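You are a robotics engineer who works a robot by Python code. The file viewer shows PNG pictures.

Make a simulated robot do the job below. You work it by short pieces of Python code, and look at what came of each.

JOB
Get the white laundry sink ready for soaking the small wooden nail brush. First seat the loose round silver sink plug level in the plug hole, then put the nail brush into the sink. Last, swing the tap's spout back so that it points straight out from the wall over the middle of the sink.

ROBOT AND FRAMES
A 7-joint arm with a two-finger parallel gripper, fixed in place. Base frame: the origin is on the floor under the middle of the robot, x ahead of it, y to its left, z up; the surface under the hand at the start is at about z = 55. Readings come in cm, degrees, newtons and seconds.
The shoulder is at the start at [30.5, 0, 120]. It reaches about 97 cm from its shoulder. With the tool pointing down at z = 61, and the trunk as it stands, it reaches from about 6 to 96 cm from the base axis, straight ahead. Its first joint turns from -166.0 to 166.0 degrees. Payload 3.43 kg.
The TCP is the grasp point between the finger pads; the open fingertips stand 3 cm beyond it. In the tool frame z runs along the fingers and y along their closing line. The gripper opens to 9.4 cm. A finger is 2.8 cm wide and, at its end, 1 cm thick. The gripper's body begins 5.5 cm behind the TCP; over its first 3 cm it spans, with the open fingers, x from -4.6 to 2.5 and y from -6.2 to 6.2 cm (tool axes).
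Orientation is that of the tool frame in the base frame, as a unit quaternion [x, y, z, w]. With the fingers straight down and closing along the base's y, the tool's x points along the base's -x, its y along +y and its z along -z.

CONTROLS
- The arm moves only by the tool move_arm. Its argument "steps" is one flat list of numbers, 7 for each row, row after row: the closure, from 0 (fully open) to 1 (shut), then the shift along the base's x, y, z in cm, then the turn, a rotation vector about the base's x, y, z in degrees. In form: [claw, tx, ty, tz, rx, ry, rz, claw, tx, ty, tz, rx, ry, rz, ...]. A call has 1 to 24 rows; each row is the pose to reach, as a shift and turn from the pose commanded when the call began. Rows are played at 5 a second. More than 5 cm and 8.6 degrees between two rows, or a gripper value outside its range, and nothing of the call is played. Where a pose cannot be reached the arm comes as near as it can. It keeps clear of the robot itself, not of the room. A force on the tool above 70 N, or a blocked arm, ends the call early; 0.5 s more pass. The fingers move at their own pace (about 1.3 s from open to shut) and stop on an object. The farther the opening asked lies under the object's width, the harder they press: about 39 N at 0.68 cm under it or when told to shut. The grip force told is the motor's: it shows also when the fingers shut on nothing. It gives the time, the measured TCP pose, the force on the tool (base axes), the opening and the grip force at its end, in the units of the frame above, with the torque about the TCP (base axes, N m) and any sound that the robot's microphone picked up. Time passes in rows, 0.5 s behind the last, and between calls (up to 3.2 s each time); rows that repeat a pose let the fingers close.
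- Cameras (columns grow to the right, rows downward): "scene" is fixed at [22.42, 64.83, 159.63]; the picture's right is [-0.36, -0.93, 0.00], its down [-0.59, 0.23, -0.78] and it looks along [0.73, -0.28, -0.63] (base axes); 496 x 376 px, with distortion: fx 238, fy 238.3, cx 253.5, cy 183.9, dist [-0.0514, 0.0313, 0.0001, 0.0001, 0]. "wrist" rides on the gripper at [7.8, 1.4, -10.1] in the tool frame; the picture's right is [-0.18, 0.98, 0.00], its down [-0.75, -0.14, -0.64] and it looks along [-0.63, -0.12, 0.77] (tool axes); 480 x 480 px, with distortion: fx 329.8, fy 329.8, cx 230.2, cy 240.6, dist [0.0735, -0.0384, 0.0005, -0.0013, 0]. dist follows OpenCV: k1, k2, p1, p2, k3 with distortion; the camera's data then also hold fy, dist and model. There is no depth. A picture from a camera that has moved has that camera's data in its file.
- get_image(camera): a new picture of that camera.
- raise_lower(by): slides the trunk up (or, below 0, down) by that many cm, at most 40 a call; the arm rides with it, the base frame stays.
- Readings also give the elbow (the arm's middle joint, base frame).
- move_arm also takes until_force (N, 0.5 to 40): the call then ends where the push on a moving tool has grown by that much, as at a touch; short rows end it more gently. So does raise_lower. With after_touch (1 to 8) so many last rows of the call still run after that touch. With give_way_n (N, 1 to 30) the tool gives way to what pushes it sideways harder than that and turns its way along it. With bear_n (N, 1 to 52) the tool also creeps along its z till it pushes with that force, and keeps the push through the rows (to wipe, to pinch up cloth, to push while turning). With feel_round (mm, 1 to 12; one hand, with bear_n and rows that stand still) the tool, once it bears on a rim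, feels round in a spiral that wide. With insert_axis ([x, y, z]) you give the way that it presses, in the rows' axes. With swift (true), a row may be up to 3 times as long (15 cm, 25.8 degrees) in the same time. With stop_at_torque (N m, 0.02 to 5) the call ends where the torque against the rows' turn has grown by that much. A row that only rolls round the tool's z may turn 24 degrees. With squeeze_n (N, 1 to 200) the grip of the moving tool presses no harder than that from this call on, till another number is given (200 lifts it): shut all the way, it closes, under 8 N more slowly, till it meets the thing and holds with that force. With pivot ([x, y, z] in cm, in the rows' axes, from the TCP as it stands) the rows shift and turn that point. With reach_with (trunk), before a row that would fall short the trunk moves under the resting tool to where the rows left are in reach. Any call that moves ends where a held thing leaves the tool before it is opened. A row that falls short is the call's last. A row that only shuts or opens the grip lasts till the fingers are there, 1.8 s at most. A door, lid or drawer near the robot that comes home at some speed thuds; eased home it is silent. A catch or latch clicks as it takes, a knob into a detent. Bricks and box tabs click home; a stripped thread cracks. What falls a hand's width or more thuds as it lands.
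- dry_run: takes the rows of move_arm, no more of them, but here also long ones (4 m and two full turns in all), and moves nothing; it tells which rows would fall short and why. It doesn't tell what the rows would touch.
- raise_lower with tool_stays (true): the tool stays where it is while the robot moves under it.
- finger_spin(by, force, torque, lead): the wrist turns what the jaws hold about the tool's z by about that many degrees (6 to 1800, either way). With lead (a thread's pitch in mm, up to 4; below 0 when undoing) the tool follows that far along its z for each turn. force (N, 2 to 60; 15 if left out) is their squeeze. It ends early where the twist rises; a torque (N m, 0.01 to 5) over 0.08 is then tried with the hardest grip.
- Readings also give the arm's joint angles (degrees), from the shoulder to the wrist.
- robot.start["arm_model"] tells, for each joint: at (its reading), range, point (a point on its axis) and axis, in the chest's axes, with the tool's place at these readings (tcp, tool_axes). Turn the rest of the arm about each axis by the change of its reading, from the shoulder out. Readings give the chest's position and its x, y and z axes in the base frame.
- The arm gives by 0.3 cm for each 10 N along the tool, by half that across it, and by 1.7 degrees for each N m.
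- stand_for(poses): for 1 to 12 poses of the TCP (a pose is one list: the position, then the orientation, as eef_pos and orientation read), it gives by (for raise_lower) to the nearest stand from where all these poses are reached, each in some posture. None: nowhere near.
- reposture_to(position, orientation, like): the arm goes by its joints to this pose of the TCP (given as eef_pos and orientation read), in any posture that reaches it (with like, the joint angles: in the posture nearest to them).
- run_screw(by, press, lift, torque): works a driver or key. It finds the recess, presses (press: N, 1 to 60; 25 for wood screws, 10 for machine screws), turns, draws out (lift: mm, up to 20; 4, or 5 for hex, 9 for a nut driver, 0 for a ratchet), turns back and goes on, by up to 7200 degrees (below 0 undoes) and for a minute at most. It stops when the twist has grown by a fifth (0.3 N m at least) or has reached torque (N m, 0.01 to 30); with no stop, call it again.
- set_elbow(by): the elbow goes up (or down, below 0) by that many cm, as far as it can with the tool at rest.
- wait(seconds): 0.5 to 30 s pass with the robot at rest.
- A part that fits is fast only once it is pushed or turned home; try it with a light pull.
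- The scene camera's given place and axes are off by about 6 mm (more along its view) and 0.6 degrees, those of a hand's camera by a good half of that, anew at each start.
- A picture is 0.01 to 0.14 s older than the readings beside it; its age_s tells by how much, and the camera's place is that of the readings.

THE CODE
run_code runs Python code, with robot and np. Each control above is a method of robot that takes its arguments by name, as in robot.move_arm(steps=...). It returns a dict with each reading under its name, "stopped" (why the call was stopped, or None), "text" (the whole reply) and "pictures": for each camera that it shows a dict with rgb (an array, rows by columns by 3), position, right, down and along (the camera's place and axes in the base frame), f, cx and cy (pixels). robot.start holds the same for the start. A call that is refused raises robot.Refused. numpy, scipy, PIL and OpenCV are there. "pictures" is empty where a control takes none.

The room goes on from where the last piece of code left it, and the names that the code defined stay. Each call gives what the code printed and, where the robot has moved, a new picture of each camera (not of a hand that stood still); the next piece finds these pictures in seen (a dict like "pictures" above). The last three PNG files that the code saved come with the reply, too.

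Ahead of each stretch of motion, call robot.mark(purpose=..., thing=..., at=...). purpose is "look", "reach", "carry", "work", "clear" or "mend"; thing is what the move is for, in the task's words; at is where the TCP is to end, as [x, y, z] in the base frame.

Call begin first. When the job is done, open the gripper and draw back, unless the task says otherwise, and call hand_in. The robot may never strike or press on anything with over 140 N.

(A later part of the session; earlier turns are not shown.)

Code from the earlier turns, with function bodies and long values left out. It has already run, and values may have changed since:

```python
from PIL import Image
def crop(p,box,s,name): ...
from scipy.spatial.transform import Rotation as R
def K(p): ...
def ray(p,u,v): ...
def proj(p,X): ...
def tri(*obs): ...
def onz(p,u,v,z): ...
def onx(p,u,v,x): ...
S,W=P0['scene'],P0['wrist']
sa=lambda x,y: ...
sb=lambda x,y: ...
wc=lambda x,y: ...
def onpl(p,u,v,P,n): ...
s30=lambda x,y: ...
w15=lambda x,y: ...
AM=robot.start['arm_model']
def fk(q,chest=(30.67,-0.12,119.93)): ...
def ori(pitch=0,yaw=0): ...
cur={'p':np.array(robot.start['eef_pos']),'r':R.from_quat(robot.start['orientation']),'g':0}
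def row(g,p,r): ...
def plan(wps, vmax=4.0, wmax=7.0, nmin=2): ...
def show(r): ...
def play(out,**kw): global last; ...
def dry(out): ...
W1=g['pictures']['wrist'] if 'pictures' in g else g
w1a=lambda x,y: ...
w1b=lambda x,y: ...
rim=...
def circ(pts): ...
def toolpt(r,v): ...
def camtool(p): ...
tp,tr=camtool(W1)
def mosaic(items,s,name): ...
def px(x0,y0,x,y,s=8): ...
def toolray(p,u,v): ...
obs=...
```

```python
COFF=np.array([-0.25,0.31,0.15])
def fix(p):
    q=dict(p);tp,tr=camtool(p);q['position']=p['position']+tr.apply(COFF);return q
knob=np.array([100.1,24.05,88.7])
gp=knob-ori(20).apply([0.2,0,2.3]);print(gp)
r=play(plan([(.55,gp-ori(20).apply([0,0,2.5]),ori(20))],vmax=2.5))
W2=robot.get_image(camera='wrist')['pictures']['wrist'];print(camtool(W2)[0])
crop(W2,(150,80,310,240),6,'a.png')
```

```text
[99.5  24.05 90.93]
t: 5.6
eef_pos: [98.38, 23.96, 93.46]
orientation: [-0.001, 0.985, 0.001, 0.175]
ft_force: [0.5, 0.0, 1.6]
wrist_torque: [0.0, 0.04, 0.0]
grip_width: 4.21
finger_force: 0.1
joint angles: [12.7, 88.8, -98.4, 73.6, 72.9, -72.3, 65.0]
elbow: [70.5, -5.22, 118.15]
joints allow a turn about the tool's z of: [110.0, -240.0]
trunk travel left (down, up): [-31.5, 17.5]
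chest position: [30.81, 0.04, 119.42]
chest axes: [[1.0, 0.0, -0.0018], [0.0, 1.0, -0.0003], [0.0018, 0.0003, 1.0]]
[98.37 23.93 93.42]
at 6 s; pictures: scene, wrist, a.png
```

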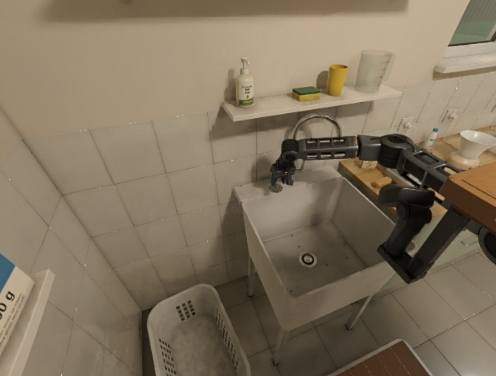

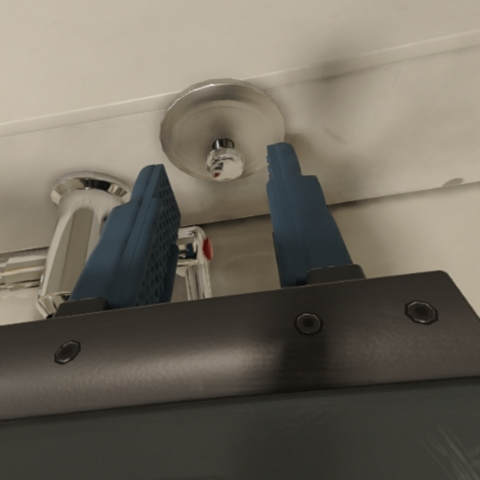

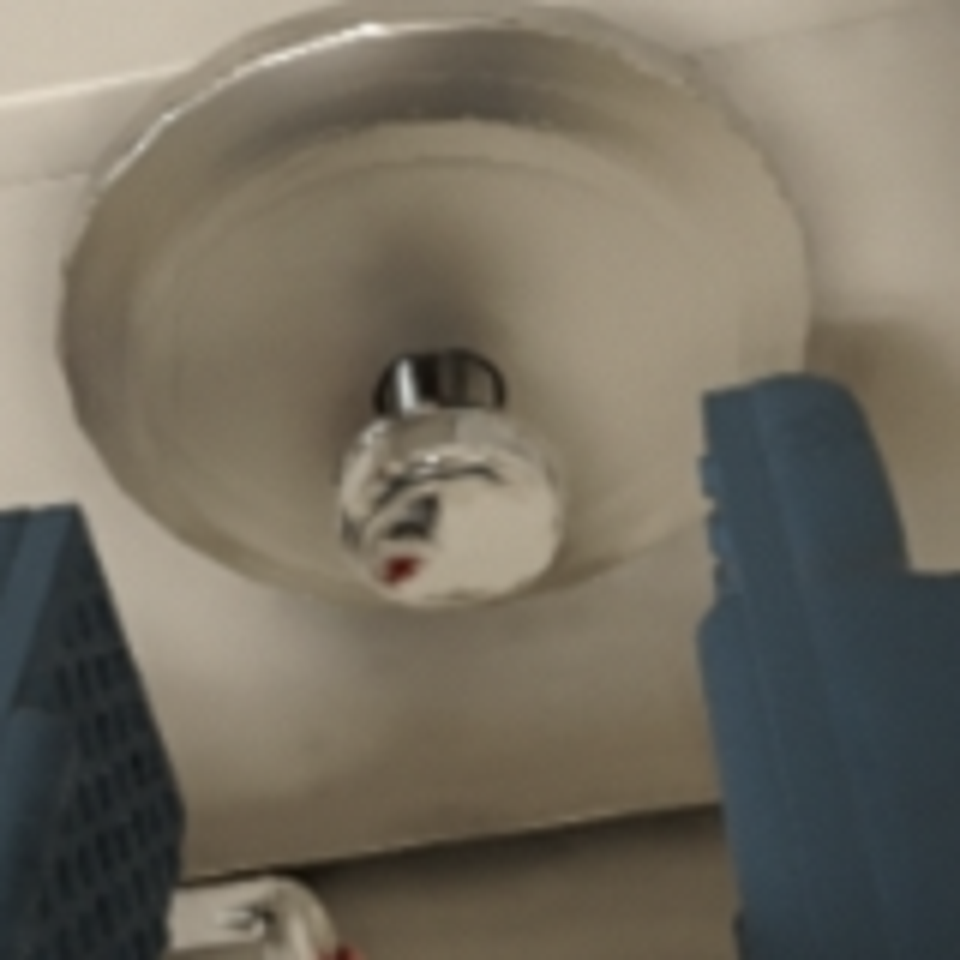

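```python
F1,F2,F0=fix(W1),fix(W2),fix(W)
f1=lambda x,y:(F1,*px(180,80,x,y,8));f2=lambda x,y:(F2,*px(150,80,x,y,6))
rim2=[(57,340),(65,260),(95,180),(165,90),(240,35),(320,3),(560,3),(690,62),(760,150),(803,230),(812,300),(700,520),(600,578),(440,614),(300,597),(200,553),(125,492),(80,420)]
for z in (86,86.5,87,87.5):
    c=circ([onz(*f1(*c),z) for c in rim]);c2=circ([onz(*f2(*c),z) for c in rim2]);k=onx(*f2(452,503),c2[0][0])
    print(z,c,c2,'knob',k,np.linalg.norm(onz(*f2(337,503),k[2])-onz(*f2(567,503),k[2])).round(2),'stem',onx(*f2(440,400),c2[0][0]))
print('spotB',tri((F1,*w1b(10,402)[1:]),(F0,*wc(558,488)[1:])))
print('spotC',tri((F1,*w1b(843,289)[1:]),(F2,453,182.5)))
print('deck edge',onz(F0,*wc(600,404)[1:],86),onz(F1,*w1b(100,199)[1:],86),onz(*f2(50,92),86))
print('lever',tri((F1,*w1b(451,387)[1:]),(F2,207.5,250)))
```

```text
86 (array([100.97,  24.03]), np.float64(3.52), np.float64(0.065)) (array([101.13,  23.98]), np.float64(3.56), np.float64(0.064)) knob [101.13  23.99  87.83] 2.06 stem [101.13  23.96  86.55]
86.5 (array([100.52,  24.06]), np.float64(3.43), np.float64(0.063)) (array([100.67,  24.04]), np.float64(3.43), np.float64(0.062)) knob [100.67  24.05  88.27] 1.99 stem [100.67  24.02  87.03]
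87 (array([100.06,  24.09]), np.float64(3.33), np.float64(0.061)) (array([100.21,  24.1 ]), np.float64(3.31), np.float64(0.059)) knob [100.21  24.11  88.7 ] 1.92 stem [100.21  24.08  87.51]
87.5 (array([99.61, 24.13]), np.float64(3.24), np.float64(0.06)) (array([99.75, 24.16]), np.float64(3.18), np.float64(0.057)) knob [99.75 24.17 89.14] 1.84 stem [99.75 24.14 87.99]
spotB (array([107.72,   0.12,  85.86]), [0.03, 0.03])
spotC (array([108.52,  38.72,  86.18]), [0.04, 0.04])
deck edge [98.07  4.9  86.  ] [97.52 11.75 86.  ] [97.76 21.46 86.  ]
lever (array([103.27,  22.36,  91.71]), [0.05, 0.05])
at 6 s; pictures: none, as the robot has not moved
```

```python
r=play(plan([(.55,(100.0,24.15,90.55),ori(20))],vmax=1),until_force=4)
W3=fix(robot.get_image(camera='wrist')['pictures']['wrist']);print(camtool(W3)[0])
crop(W3,(140,100,320,280),5,'a.png')
```

```text
t: 7.3
eef_pos: [99.83, 24.29, 90.63]
orientation: [-0.001, 0.985, 0.001, 0.175]
ft_force: [0.2, 0.3, -0.4]
wrist_torque: [-0.02, -0.02, 0.01]
grip_width: 4.21
finger_force: 0.1
joint angles: [10.9, 86.1, -98.8, 68.6, 71.6, -70.2, 62.5]
elbow: [70.89, -4.02, 116.07]
joints allow a turn about the tool's z of: [170.0, -230.0]
trunk travel left (down, up): [-31.0, 18.0]
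chest position: [30.82, 0.05, 119.41]
chest axes: [[1.0, 0.0, -0.0018], [0.0, 1.0, -0.0004], [0.0018, 0.0004, 1.0]]
[100.04  24.46  90.6 ]
at 7 s; pictures: scene, wrist, a.png
```

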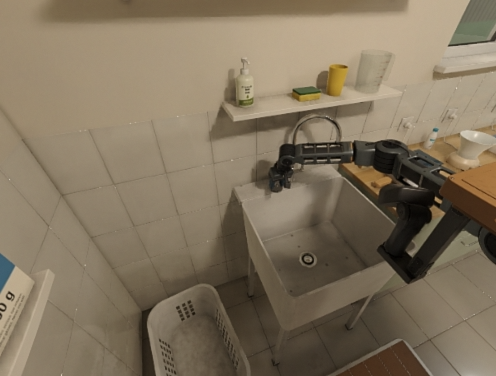

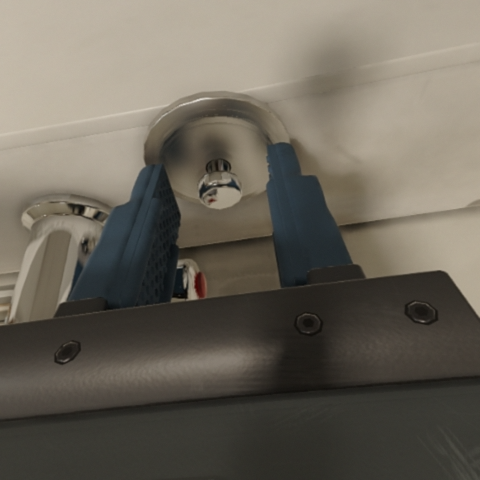

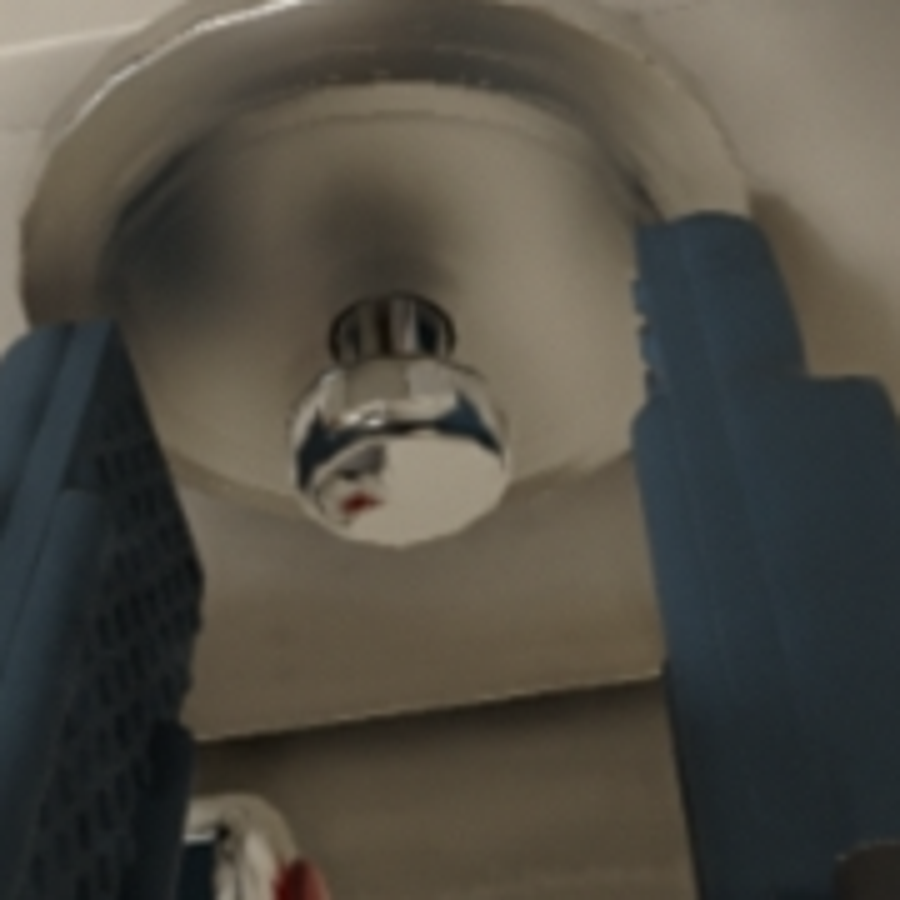

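```python
_ct=camtool
def fix(p):
    q=dict(p);tp,tr=_ct(p);q['position']=p['position']+tr.apply(COFF);q['tp']=tp;q['tr']=tr;return q
def wrist(): return fix(robot.get_image(camera='wrist')['pictures']['wrist'])
F0,F1,F2=fix(W),fix(W1),fix(W2);F3=wrist()
f3=lambda x,y:(F3,*px(140,100,x,y,5))
k,e=tri(f1(480,615),f2(452,503),f3(400,450));print(k,e,F3['tr'].inv().apply(k-F3['tp']))
s,e=tri(f1(467,512),f2(440,400),f3(393,338));print(s,e,F3['tr'].inv().apply(s-F3['tp']))
rim3=[(20,250),(50,150),(110,55),(200,-10),(600,5),(690,85),(740,175),(600,470),(520,503),(280,520),(200,490)]
for z in (86,86.5,87,87.5): print(z,circ([onz(*f3(*c),z) for c in rim3]))
print(F3['tp'],F3['tp']+F3['tr'].apply([1.4,0,3]))
```

```text
[100.57  24.08  88.32] [0.09, 0.03, 0.08] [ 0.04 -0.09  2.47]
[101.18  23.98  86.45] [0.08, 0.05, 0.08] [ 0.11 -0.19  4.44]
86 (array([101.21,  24.05]), np.float64(3.59), np.float64(0.08))
86.5 (array([100.7 ,  24.13]), np.float64(3.44), np.float64(0.076))
87 (array([100.19,  24.21]), np.float64(3.28), np.float64(0.073))
87.5 (array([99.68, 24.29]), np.float64(3.13), np.float64(0.069))
[99.76 24.15 90.66] [99.47 24.16 87.36]
at 7 s; pictures: none, as the robot has not moved
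```

```python
p=cur['p']+[0.1,0,-0.25]
r=play([(.68,p,ori(20)),(1,p,ori(20))],squeeze_n=25)
F4=wrist();print(F4['tp'])
crop(F4,(130,80,310,260),5,'a.png')
```

```text
t: 8.9
eef_pos: [99.89, 24.26, 90.4]
orientation: [-0.003, 0.985, 0.001, 0.171]
ft_force: [0.5, -0.1, -0.4]
wrist_torque: [0.02, -0.02, 0.0]
grip_width: 1.98
finger_force: 22.8
joint angles: [10.5, 85.8, -98.7, 67.9, 71.6, -70.3, 62.0]
elbow: [70.69, -3.39, 116.04]
joints allow a turn about the tool's z of: [170.0, -230.0]
trunk travel left (down, up): [-31.0, 18.0]
chest position: [30.81, 0.04, 119.41]
chest axes: [[1.0, 0.0, -0.0018], [0.0, 1.0, -0.0004], [0.0018, 0.0004, 1.0]]
[99.85 24.21 90.27]
at 9 s; pictures: scene, wrist, a.png
```

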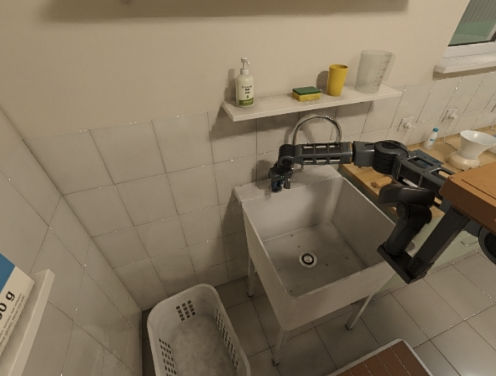

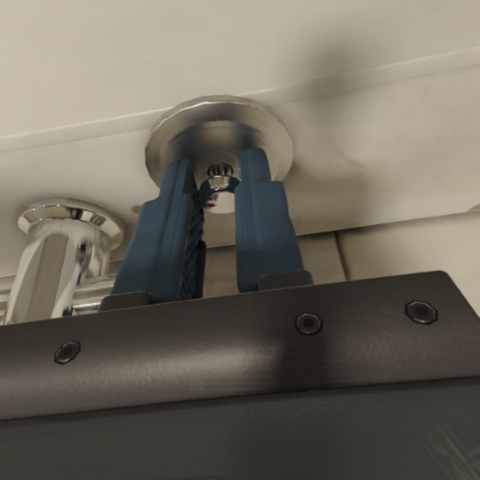

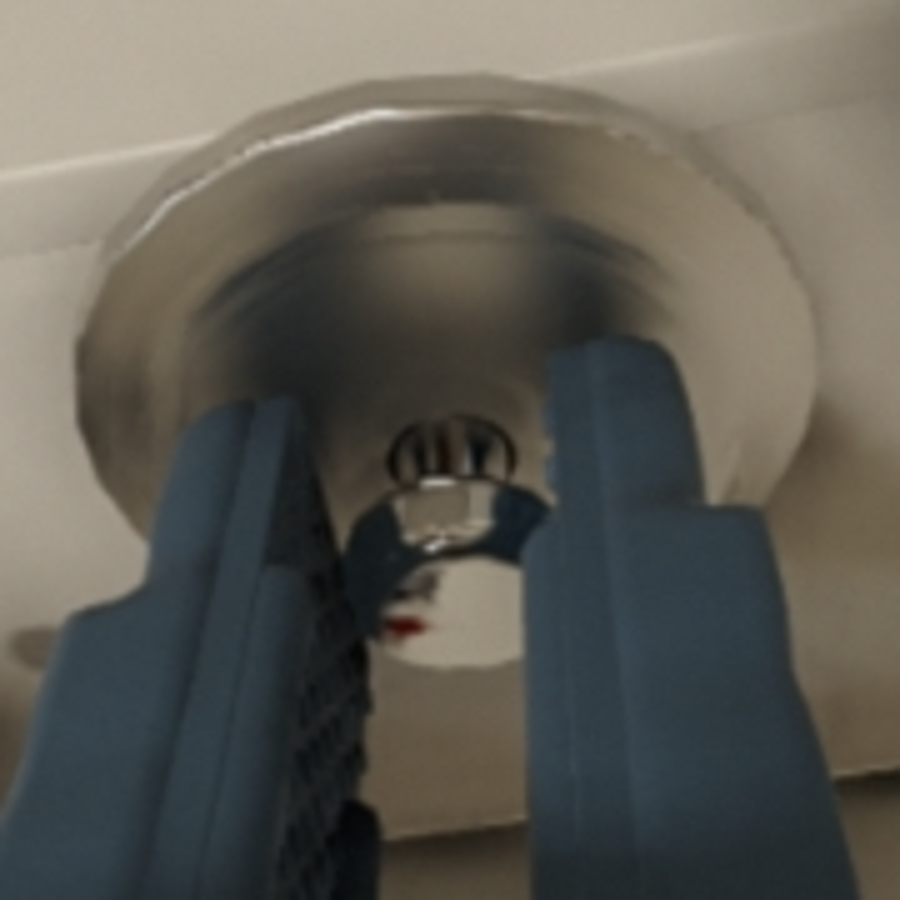

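```python
def simik(q,out,chest):
    q=np.array(q,float);res=[]
    for g,p,r in out:
        for it in range(12):
            pts,Rt=fk(q,chest);e=np.r_[p-pts[-1],20*(r*R.from_matrix(Rt).inv()).as_rotvec()]
            J=np.zeros((6,7))
            for i in range(7):
                d=np.zeros(7);d[i]=.01;p2,R2=fk(q+d,chest);J[:,i]=np.r_[p2[-1]-pts[-1],20*R.from_matrix(R2@Rt.T).as_rotvec()]/.01
            q+=np.linalg.pinv(J)@e*.5
        res.append((q.copy(),fk(q,chest)[0]))
    return res
sv=dict(cur);cur.update(p=np.array(robot.start['eef_pos']),r=R.from_quat(robot.start['orientation']))
q,pts=simik(AM['at'],plan([(.5,(94.5,23.3,97.5),ori(20))]),(30.7,0,119.7))[-1];print(q,pts[3]);cur.update(sv)
ring=[(210,500),(655,390),(470,180),(390,700),(260,310),(350,215),(590,240),(610,540),(510,655),(270,655)]
print('drain',circ([onz(F0,*w15(*c)[1:],55.1) for c in ring]))
out=plan([(1,(99.3,24.1,93.5),ori(20)),(1,(91,22,94),ori(20)),(1,(80,16.5,84),ori(20)),(1,(76.3,14.7,68),ori(20))],vmax=3.5);dry(out)
for (q,pts),o in zip(simik(r['joint angles'],out,r['chest position']),out): print(o[1],q.round(),pts[3],pts[5])
```

```text
[ 17.1   89.64 -94.17  84.44  71.34 -78.48  69.94] [ 70.17  -8.08 119.35]
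drain (array([76.93, 14.45]), np.float64(3.02), np.float64(0.041))
15 every row is in reach
[99.95 24.14 91.74] [ 11.  86. -98.  68.  72. -71.  62.] [ 70.83  -3.63 116.58] [ 92.94  24.14 111.  ]
[99.26 24.1  93.51] [ 12.  88. -98.  71.  73. -72.  63.] [ 70.82  -4.34 117.64] [ 92.25  24.09 112.78]
[96.53 23.54 93.84] [ 15.  89. -98.  79.  72. -74.  68.] [ 70.54  -6.55 118.14] [ 89.52  23.54 113.1 ]
[92.61 22.51 93.98] [ 19.  89. -99.  89.  70. -75.  74.] [ 69.97  -9.4  118.63] [ 85.6   22.5  113.25]
[89.56 21.46 93.79] [ 22.  90. -99.  97.  69. -76.  79.] [ 69.41 -11.5  118.79] [ 82.55  21.45 113.06]
[86.73 20.16 92.39] [  25.   89. -101.  103.   67.  -76.   82.] [ 68.76 -13.43 118.2 ] [ 79.72  20.16 111.65]
[84.09 18.77 90.03] [  28.   88. -103.  108.   63.  -76.   86.] [ 68.04 -15.16 116.97] [ 77.08  18.76 109.3 ]
[81.83 17.5  87.21] [  30.   85. -106.  112.   59.  -75.   89.] [ 67.32 -16.5  115.35] [ 74.82  17.5  106.48]
[80.18 16.59 84.38] [  31.   83. -109.  114.   55.  -75.   91.] [ 66.7  -17.32 113.64] [ 73.17  16.59 103.65]
[79.03 16.02 81.66] [  32.   81. -112.  114.   52.  -74.   92.] [ 66.2  -17.68 111.94] [ 72.02  16.02 100.93]
[77.97 15.51 78.64] [  32.   79. -115.  114.   48.  -73.   93.] [ 65.63 -17.89 110.04] [70.97 15.51 97.91]
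[77.11 15.09 75.34] [  33.   76. -118.  112.   44.  -71.   94.] [ 65.02 -17.87 107.98] [70.1  15.09 94.6 ]
[76.52 14.81 71.78] [  33.   73. -121.  109.   40.  -69.   95.] [ 64.38 -17.55 105.81] [69.51 14.8  91.05]
[76.33 14.71 69.28] [  32.   71. -123.  107.   38.  -67.   95.] [ 63.96 -17.13 104.32] [69.32 14.71 88.55]
[76.3 14.7 68. ] [  32.   70. -123.  105.   37.  -66.   95.] [ 63.75 -16.84 103.57] [69.29 14.7  87.27]
at 9 s; pictures: scene, wrist
```

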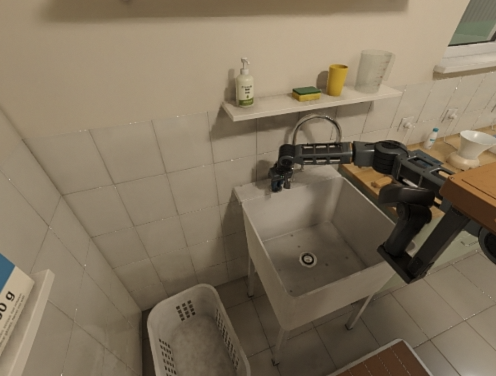

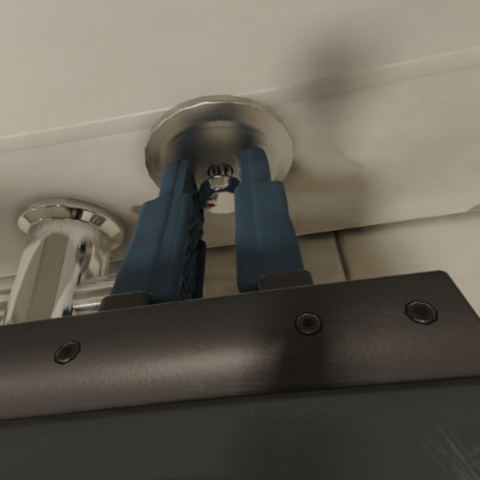

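```python
robot.mark(purpose='carry',thing='sink plug',at=[76.2,14.5,59])
out=plan([(1,(98.8,24.0,93.3),ori(20)),(1,(91,21.8,94),ori(20)),(1,(80,16.5,84),ori(20)),(1,(76.0,14.5,67.5),ori(20))],vmax=3.0)
r=play(out)
F5=wrist();print(F5['tp'])
crop(F5,(110,0,330,220),4,'a.png')
```

```text
t: 13.1
eef_pos: [75.87, 14.38, 67.73]
orientation: [-0.001, 0.985, 0.0, 0.171]
ft_force: [0.5, -0.7, -0.6]
wrist_torque: [-0.02, 0.0, -0.01]
grip_width: 1.98
finger_force: 23.1
joint angles: [32.2, 70.3, -124.0, 106.0, 37.2, -65.9, 95.5]
elbow: [63.69, -17.15, 104.07]
joints allow a turn about the tool's z of: [140.0, -290.0]
trunk travel left (down, up): [-31.0, 18.0]
chest position: [30.79, 0.01, 119.43]
chest axes: [[1.0, 0.0, -0.0016], [0.0, 1.0, -0.0001], [0.0016, 0.0001, 1.0]]
[75.91 14.35 67.63]
at 13 s; pictures: scene, wrist, a.png
```

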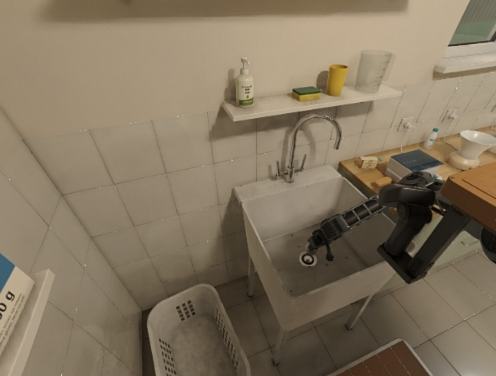

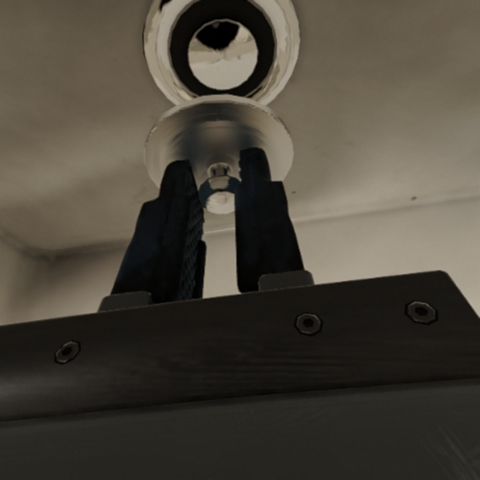

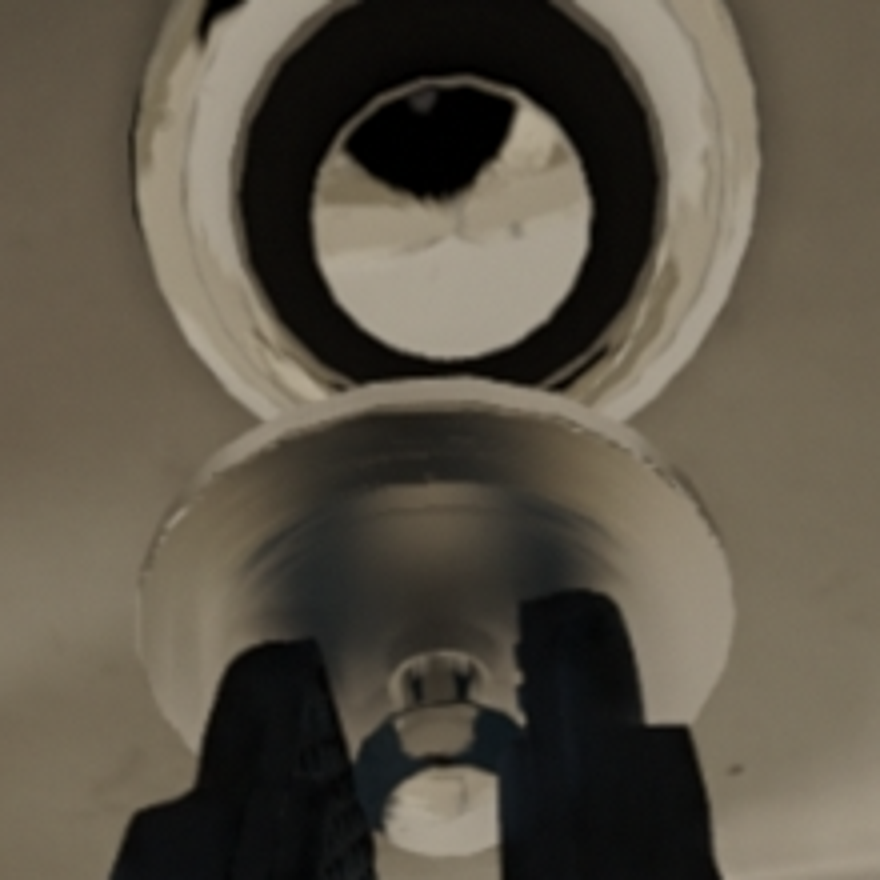

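```python
f5=lambda x,y:(F5,*px(110,0,x,y,4));f4=lambda x,y:(F4,*px(130,80,x,y,5))
inner=[(311,220),(325,150),(370,98),(450,74),(520,92),(575,145),(593,215),(575,290),(525,340),(450,360),(380,342),(330,290)]
black=[(241,190),(252,110),(290,42),(335,3),(570,5),(620,65),(648,130),(657,190),(645,270),(600,335),(555,375),(350,382),(290,330),(255,265)]
outer=[(133,150),(142,70),(165,5),(725,5),(750,80),(760,160),(752,240),(718,320),(670,385),(630,415),(262,418),(200,355),(160,285),(138,215)]
mid=[(187,180),(195,90),(200,270),(240,350),(720,180),(708,80),(705,275),(660,350)]
inner0=[(285,480),(330,345),(460,270),(560,305),(588,410),(545,545),(410,635),(320,595)]
for z in (54.6,55,55.4,55.8):
    print(z,[circ([onz(*f5(*c),z) for c in cs]) for cs in (inner,black,mid,outer)],circ([onz(F0,*w15(*c)[1:],z) for c in inner0]))
rim4=[(77,350),(100,255),(160,185),(230,125),(320,90),(400,75),(490,73),(600,95),(690,135),(770,215),(812,300),(818,380),(800,450),(765,510),(145,565),(100,490),(78,420)]
rim5=[(136,600),(160,515),(220,450),(290,402),(370,381),(460,377),(560,395),(640,440),(700,505),(733,590),(730,655),(695,725),(190,780),(150,705)]
for dz in (3.3,3.8,4.2):
    c=circ([onz(*f4(*c),F4['tp'][2]-dz) for c in rim4]);c5=circ([onz(*f5(*c),F5['tp'][2]-dz) for c in rim5]);print(dz,c[0]-F4['tp'][:2],c[1:],c5[0]-F5['tp'][:2],c5[1:])
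print('spot',tri(f5(737,769),(F0,*wc(776,207)[1:])),onz(*f5(737,769),55),onz(F5,414,198,55),onz(F0,*wc(674,193)[1:],55),onz(F0,*wc(776,207)[1:],55))
print(tri((F5,414,198),(F0,*wc(776,207)[1:])),tri(f5(737,769),(F0,*wc(674,193)[1:])))
```

```text
54.6 [(array([77.48, 14.92]), np.float64(2.15), np.float64(0.018)), (array([77.29, 14.92]), np.float64(3.15), np.float64(0.039)), (array([77.43, 14.98]), np.float64(4.02), np.float64(0.029)), (array([77.36, 14.92]), np.float64(4.65), np.float64(0.033))] (array([77.12, 14.67]), np.float64(2.13), np.float64(0.044))
55 [(array([77.25, 14.94]), np.float64(2.11), np.float64(0.018)), (array([77.06, 14.95]), np.float64(3.09), np.float64(0.038)), (array([77.2 , 15.01]), np.float64(3.94), np.float64(0.029)), (array([77.13, 14.95]), np.float64(4.56), np.float64(0.032))] (array([77.05, 14.6 ]), np.float64(2.12), np.float64(0.044))
55.4 [(array([77.01, 14.97]), np.float64(2.07), np.float64(0.018)), (array([76.82, 14.97]), np.float64(3.02), np.float64(0.038)), (array([76.96, 15.03]), np.float64(3.86), np.float64(0.028)), (array([76.89, 14.97]), np.float64(4.46), np.float64(0.032))] (array([76.98, 14.52]), np.float64(2.1), np.float64(0.044))
55.8 [(array([76.77, 14.99]), np.float64(2.02), np.float64(0.017)), (array([76.59, 15.  ]), np.float64(2.96), np.float64(0.037)), (array([76.72, 15.05]), np.float64(3.78), np.float64(0.028)), (array([76.66, 15.  ]), np.float64(4.37), np.float64(0.031))] (array([76.91, 14.44]), np.float64(2.09), np.float64(0.044))
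3.3 [0.26 0.14] (np.float64(3.27), np.float64(0.078)) [0.31 0.07] (np.float64(3.33), np.float64(0.097))
3.8 [0.77 0.06] (np.float64(3.43), np.float64(0.082)) [ 0.83 -0.01] (np.float64(3.49), np.float64(0.101))
4.2 [ 1.19 -0.01] (np.float64(3.56), np.float64(0.085)) [ 1.24 -0.08] (np.float64(3.62), np.float64(0.105))
spot (array([92.06, 23.89, 57.66]), [5.47, 5.47]) [91.26 19.15 55.  ] [95.38 31.05 55.  ] [91.24 18.7  55.  ] [95.26 30.61 55.  ]
(array([95.17, 30.75, 55.13]), [0.18, 0.18]) (array([91.32, 18.95, 54.88]), [0.22, 0.22])
at 13 s; pictures: none, as the robot has not moved
```

```python
r=play(plan([(1,(76.35,15.0,60.3),ori(20))],vmax=2))
F6=wrist();print(F6['tp'])
crop(F6,(110,30,330,250),4,'a.png')
```

```text
t: 14.6
eef_pos: [76.24, 15.05, 60.34]
orientation: [-0.001, 0.985, 0.0, 0.171]
ft_force: [-0.6, 0.3, -1.2]
wrist_torque: [-0.01, 0.04, -0.02]
grip_width: 1.98
finger_force: 22.6
joint angles: [29.3, 63.5, -126.4, 94.7, 33.0, -60.1, 94.7]
elbow: [62.63, -14.36, 99.63]
joints allow a turn about the tool's z of: [140.0, -290.0]
trunk travel left (down, up): [-31.0, 18.0]
chest position: [30.79, 0.01, 119.41]
chest axes: [[1.0, 0.0, -0.0016], [0.0, 1.0, -0.0001], [0.0016, 0.0001, 1.0]]
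[76.06 15.1  60.29]
at 15 s; pictures: scene, wrist, a.png
```

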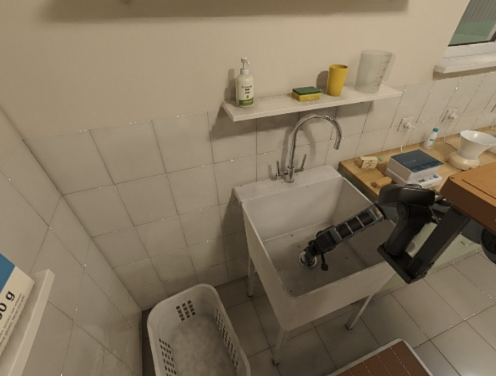

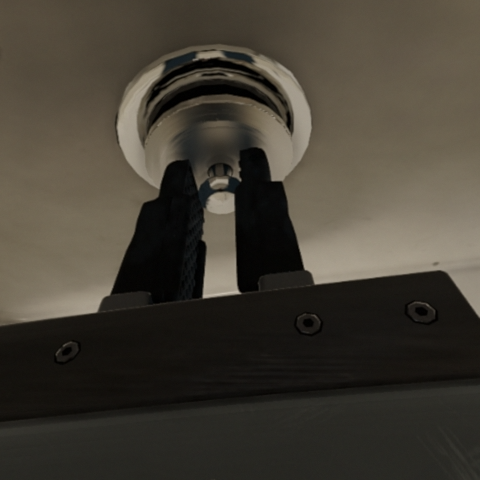

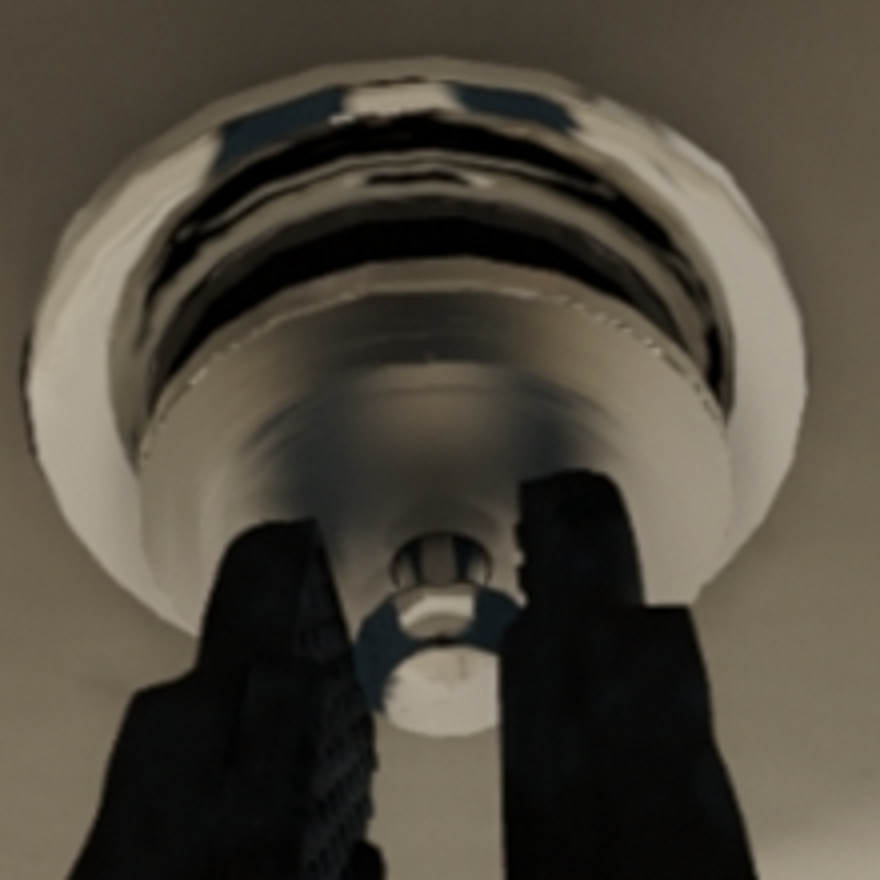

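```python
f6=lambda x,y:(F6,*px(110,30,x,y,4))
outer6=[(22,380),(35,305),(70,220),(130,155),(220,98),(330,63),(440,55),(550,72),(645,112),(725,170),(780,250),(806,340),(806,410),(785,480),(745,545),(700,592),(190,637),(125,595),(70,535),(32,455)]
rim6=[(x,y-120) for x,y in rim5]
for z in (54.6,55,55.2,55.4,55.8): print(z,circ([onz(*f6(*c),z) for c in outer6]),circ([onz(*f5(*c),z) for c in outer]))
for dz in (3.6,3.8,4.0): print(dz,circ([onz(*f6(*c),F6['tp'][2]-dz) for c in rim6]))
```

```text
54.6 (array([77.39, 14.93]), np.float64(4.78), np.float64(0.033)) (array([77.36, 14.92]), np.float64(4.65), np.float64(0.033))
55 (array([77.02, 14.99]), np.float64(4.63), np.float64(0.032)) (array([77.13, 14.95]), np.float64(4.56), np.float64(0.032))
55.2 (array([76.84, 15.02]), np.float64(4.55), np.float64(0.032)) (array([77.01, 14.96]), np.float64(4.51), np.float64(0.032))
55.4 (array([76.65, 15.05]), np.float64(4.47), np.float64(0.031)) (array([76.89, 14.97]), np.float64(4.46), np.float64(0.032))
55.8 (array([76.29, 15.11]), np.float64(4.32), np.float64(0.03)) (array([76.66, 15.  ]), np.float64(4.37), np.float64(0.031))
3.6 (array([76.67, 15.11]), np.float64(3.43), np.float64(0.1))
3.8 (array([76.88, 15.07]), np.float64(3.49), np.float64(0.102))
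4.0 (array([77.09, 15.04]), np.float64(3.56), np.float64(0.104))
at 15 s; pictures: none, as the robot has not moved
```

```python
r=play([(1,(76.45,14.95,z),ori(20)) for z in (60.0,59.7,59.5,59.3,59.1,58.9,58.7,58.5,58.3)],until_force=6)
F7=wrist();print(F7['tp'])
crop(F7,(110,50,330,270),4,'a.png')
```

```text
t: 16.4
eef_pos: [76.32, 15.0, 59.38]
orientation: [-0.001, 0.985, 0.0, 0.171]
ft_force: [-0.4, 0.6, -0.5]
wrist_torque: [0.0, 0.05, 0.01]
grip_width: 1.98
finger_force: 22.9
joint angles: [29.2, 62.4, -126.5, 93.0, 32.4, -59.3, 94.3]
elbow: [62.2, -14.17, 98.96]
joints allow a turn about the tool's z of: [140.0, -290.0]
trunk travel left (down, up): [-31.0, 18.0]
chest position: [30.79, 0.01, 119.41]
chest axes: [[1.0, 0.0, -0.0016], [0.0, 1.0, -0.0001], [0.0016, 0.0001, 1.0]]
stopped in row 6: the force on the tool changed by as much as was asked; the commanded pose now lies on the row's line, as far along as the tool got
[76.25 14.92 59.25]
at 16 s; pictures: scene, wrist, a.png
```

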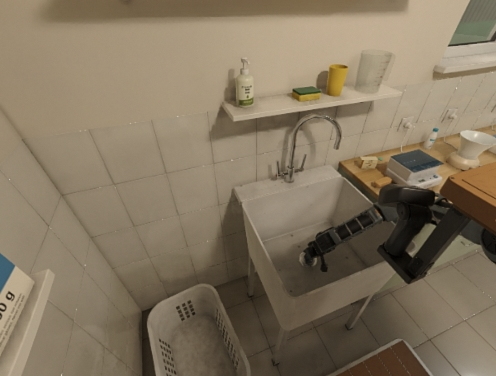

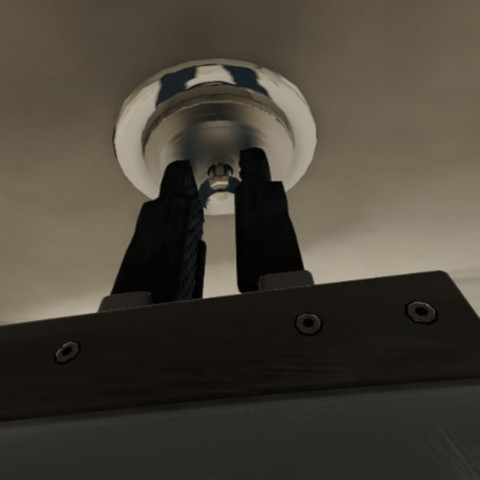

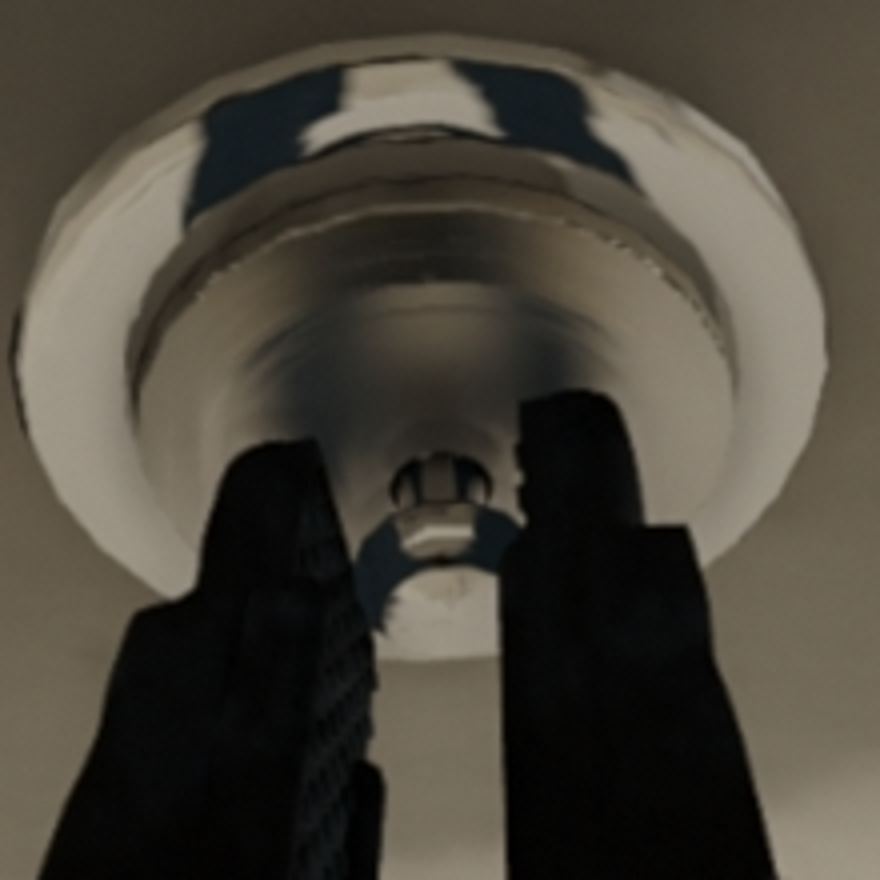

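```python
f7=lambda x,y:(F7,*px(110,50,x,y,4))
outer7=[(10,355),(25,280),(60,200),(130,130),(220,77),(330,42),(450,33),(560,50),(660,90),(745,145),(800,225),(826,320),(826,390),(800,460),(760,520),(710,565),(160,600),(110,565),(55,495),(22,430)]
in7=[(126,380),(135,310),(180,235),(250,178),(340,145),(430,135),(530,148),(620,185),(690,245),(730,320),(738,380)]
for z in (55,55.2,55.4,55.6): print(z,circ([onz(*f7(*c),z) for c in outer7]),circ([onz(*f7(*c),z) for c in in7]),circ([onz(*f7(x,y-200),z) for x,y in rim5]))
robot.mark(purpose='work',thing='sink plug',at=[76.3,14.95,59.1])
p=cur['p'].copy();rr=cur['r']
r=play([(1,p+[0,0,-d],rr) for d in (.2,.4,.5,.5,.5)])
F8=wrist();print(F8['tp'])
crop(F8,(110,50,330,270),4,'a.png')
```

```text
55 (array([77.11, 14.84]), np.float64(4.62), np.float64(0.038)) (array([76.85, 14.97]), np.float64(3.43), np.float64(0.022)) (array([77.54, 14.82]), np.float64(3.64), np.float64(0.105))
55.2 (array([76.91, 14.88]), np.float64(4.54), np.float64(0.038)) (array([76.66, 15.  ]), np.float64(3.37), np.float64(0.022)) (array([77.33, 14.85]), np.float64(3.57), np.float64(0.103))
55.4 (array([76.72, 14.91]), np.float64(4.45), np.float64(0.037)) (array([76.46, 15.03]), np.float64(3.31), np.float64(0.021)) (array([77.12, 14.88]), np.float64(3.51), np.float64(0.101))
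55.6 (array([76.52, 14.94]), np.float64(4.37), np.float64(0.036)) (array([76.27, 15.07]), np.float64(3.25), np.float64(0.021)) (array([76.92, 14.92]), np.float64(3.44), np.float64(0.099))
t: 17.4
eef_pos: [76.34, 14.98, 59.36]
orientation: [-0.002, 0.985, 0.001, 0.174]
ft_force: [-1.7, 1.2, 12.8]
mean force: [-2.22, 0.07, 13.01]
wrist_torque: [-0.06, -0.11, -0.03]
grip_width: 1.98
finger_force: 22.9
joint angles: [29.3, 62.2, -126.5, 93.0, 32.1, -59.2, 94.3]
elbow: [62.14, -14.18, 98.56]
joints allow a turn about the tool's z of: [140.0, -290.0]
trunk travel left (down, up): [-31.0, 18.0]
chest position: [30.58, -0.08, 119.38]
chest axes: [[1.0, 0.0, -0.0012], [0.0, 1.0, 0.0], [0.0012, 0.0, 1.0]]
[76.25 14.93 59.27]
at 17 s; pictures: scene, wrist, a.png
```

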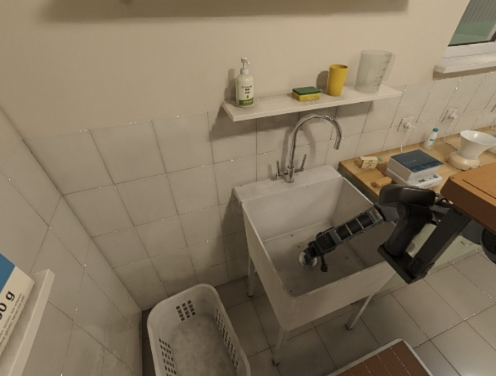

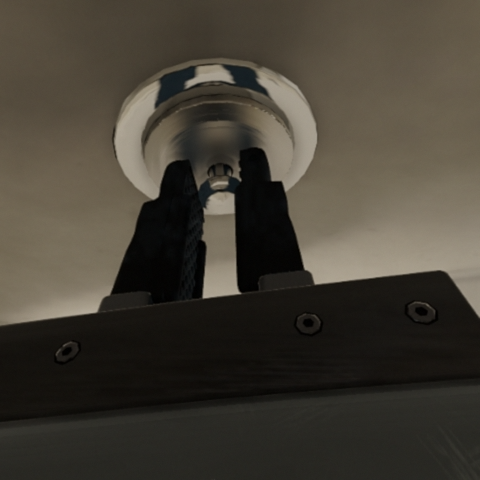

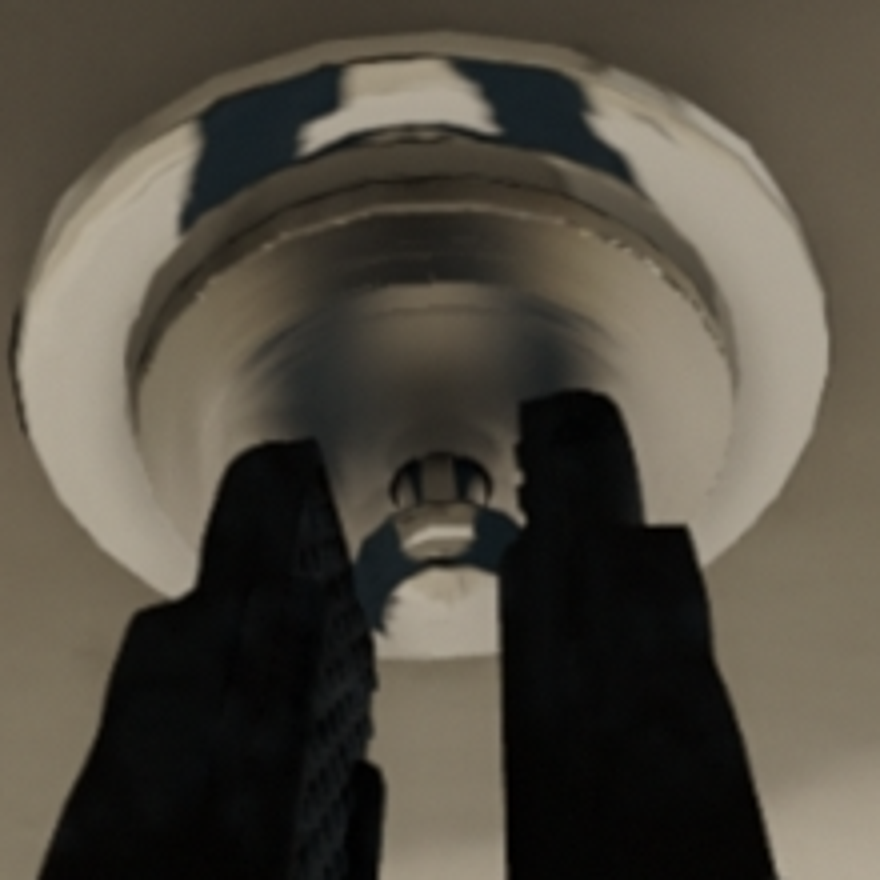

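```python
crop(W,(0,90,170,280),5,'a.png')
crop(seen['scene'],(345,140,455,215),9,'b.png')
crop(S,(345,140,455,215),9,'c.png')
```

```text
at 17 s; pictures: a.png, b.png, c.png
```

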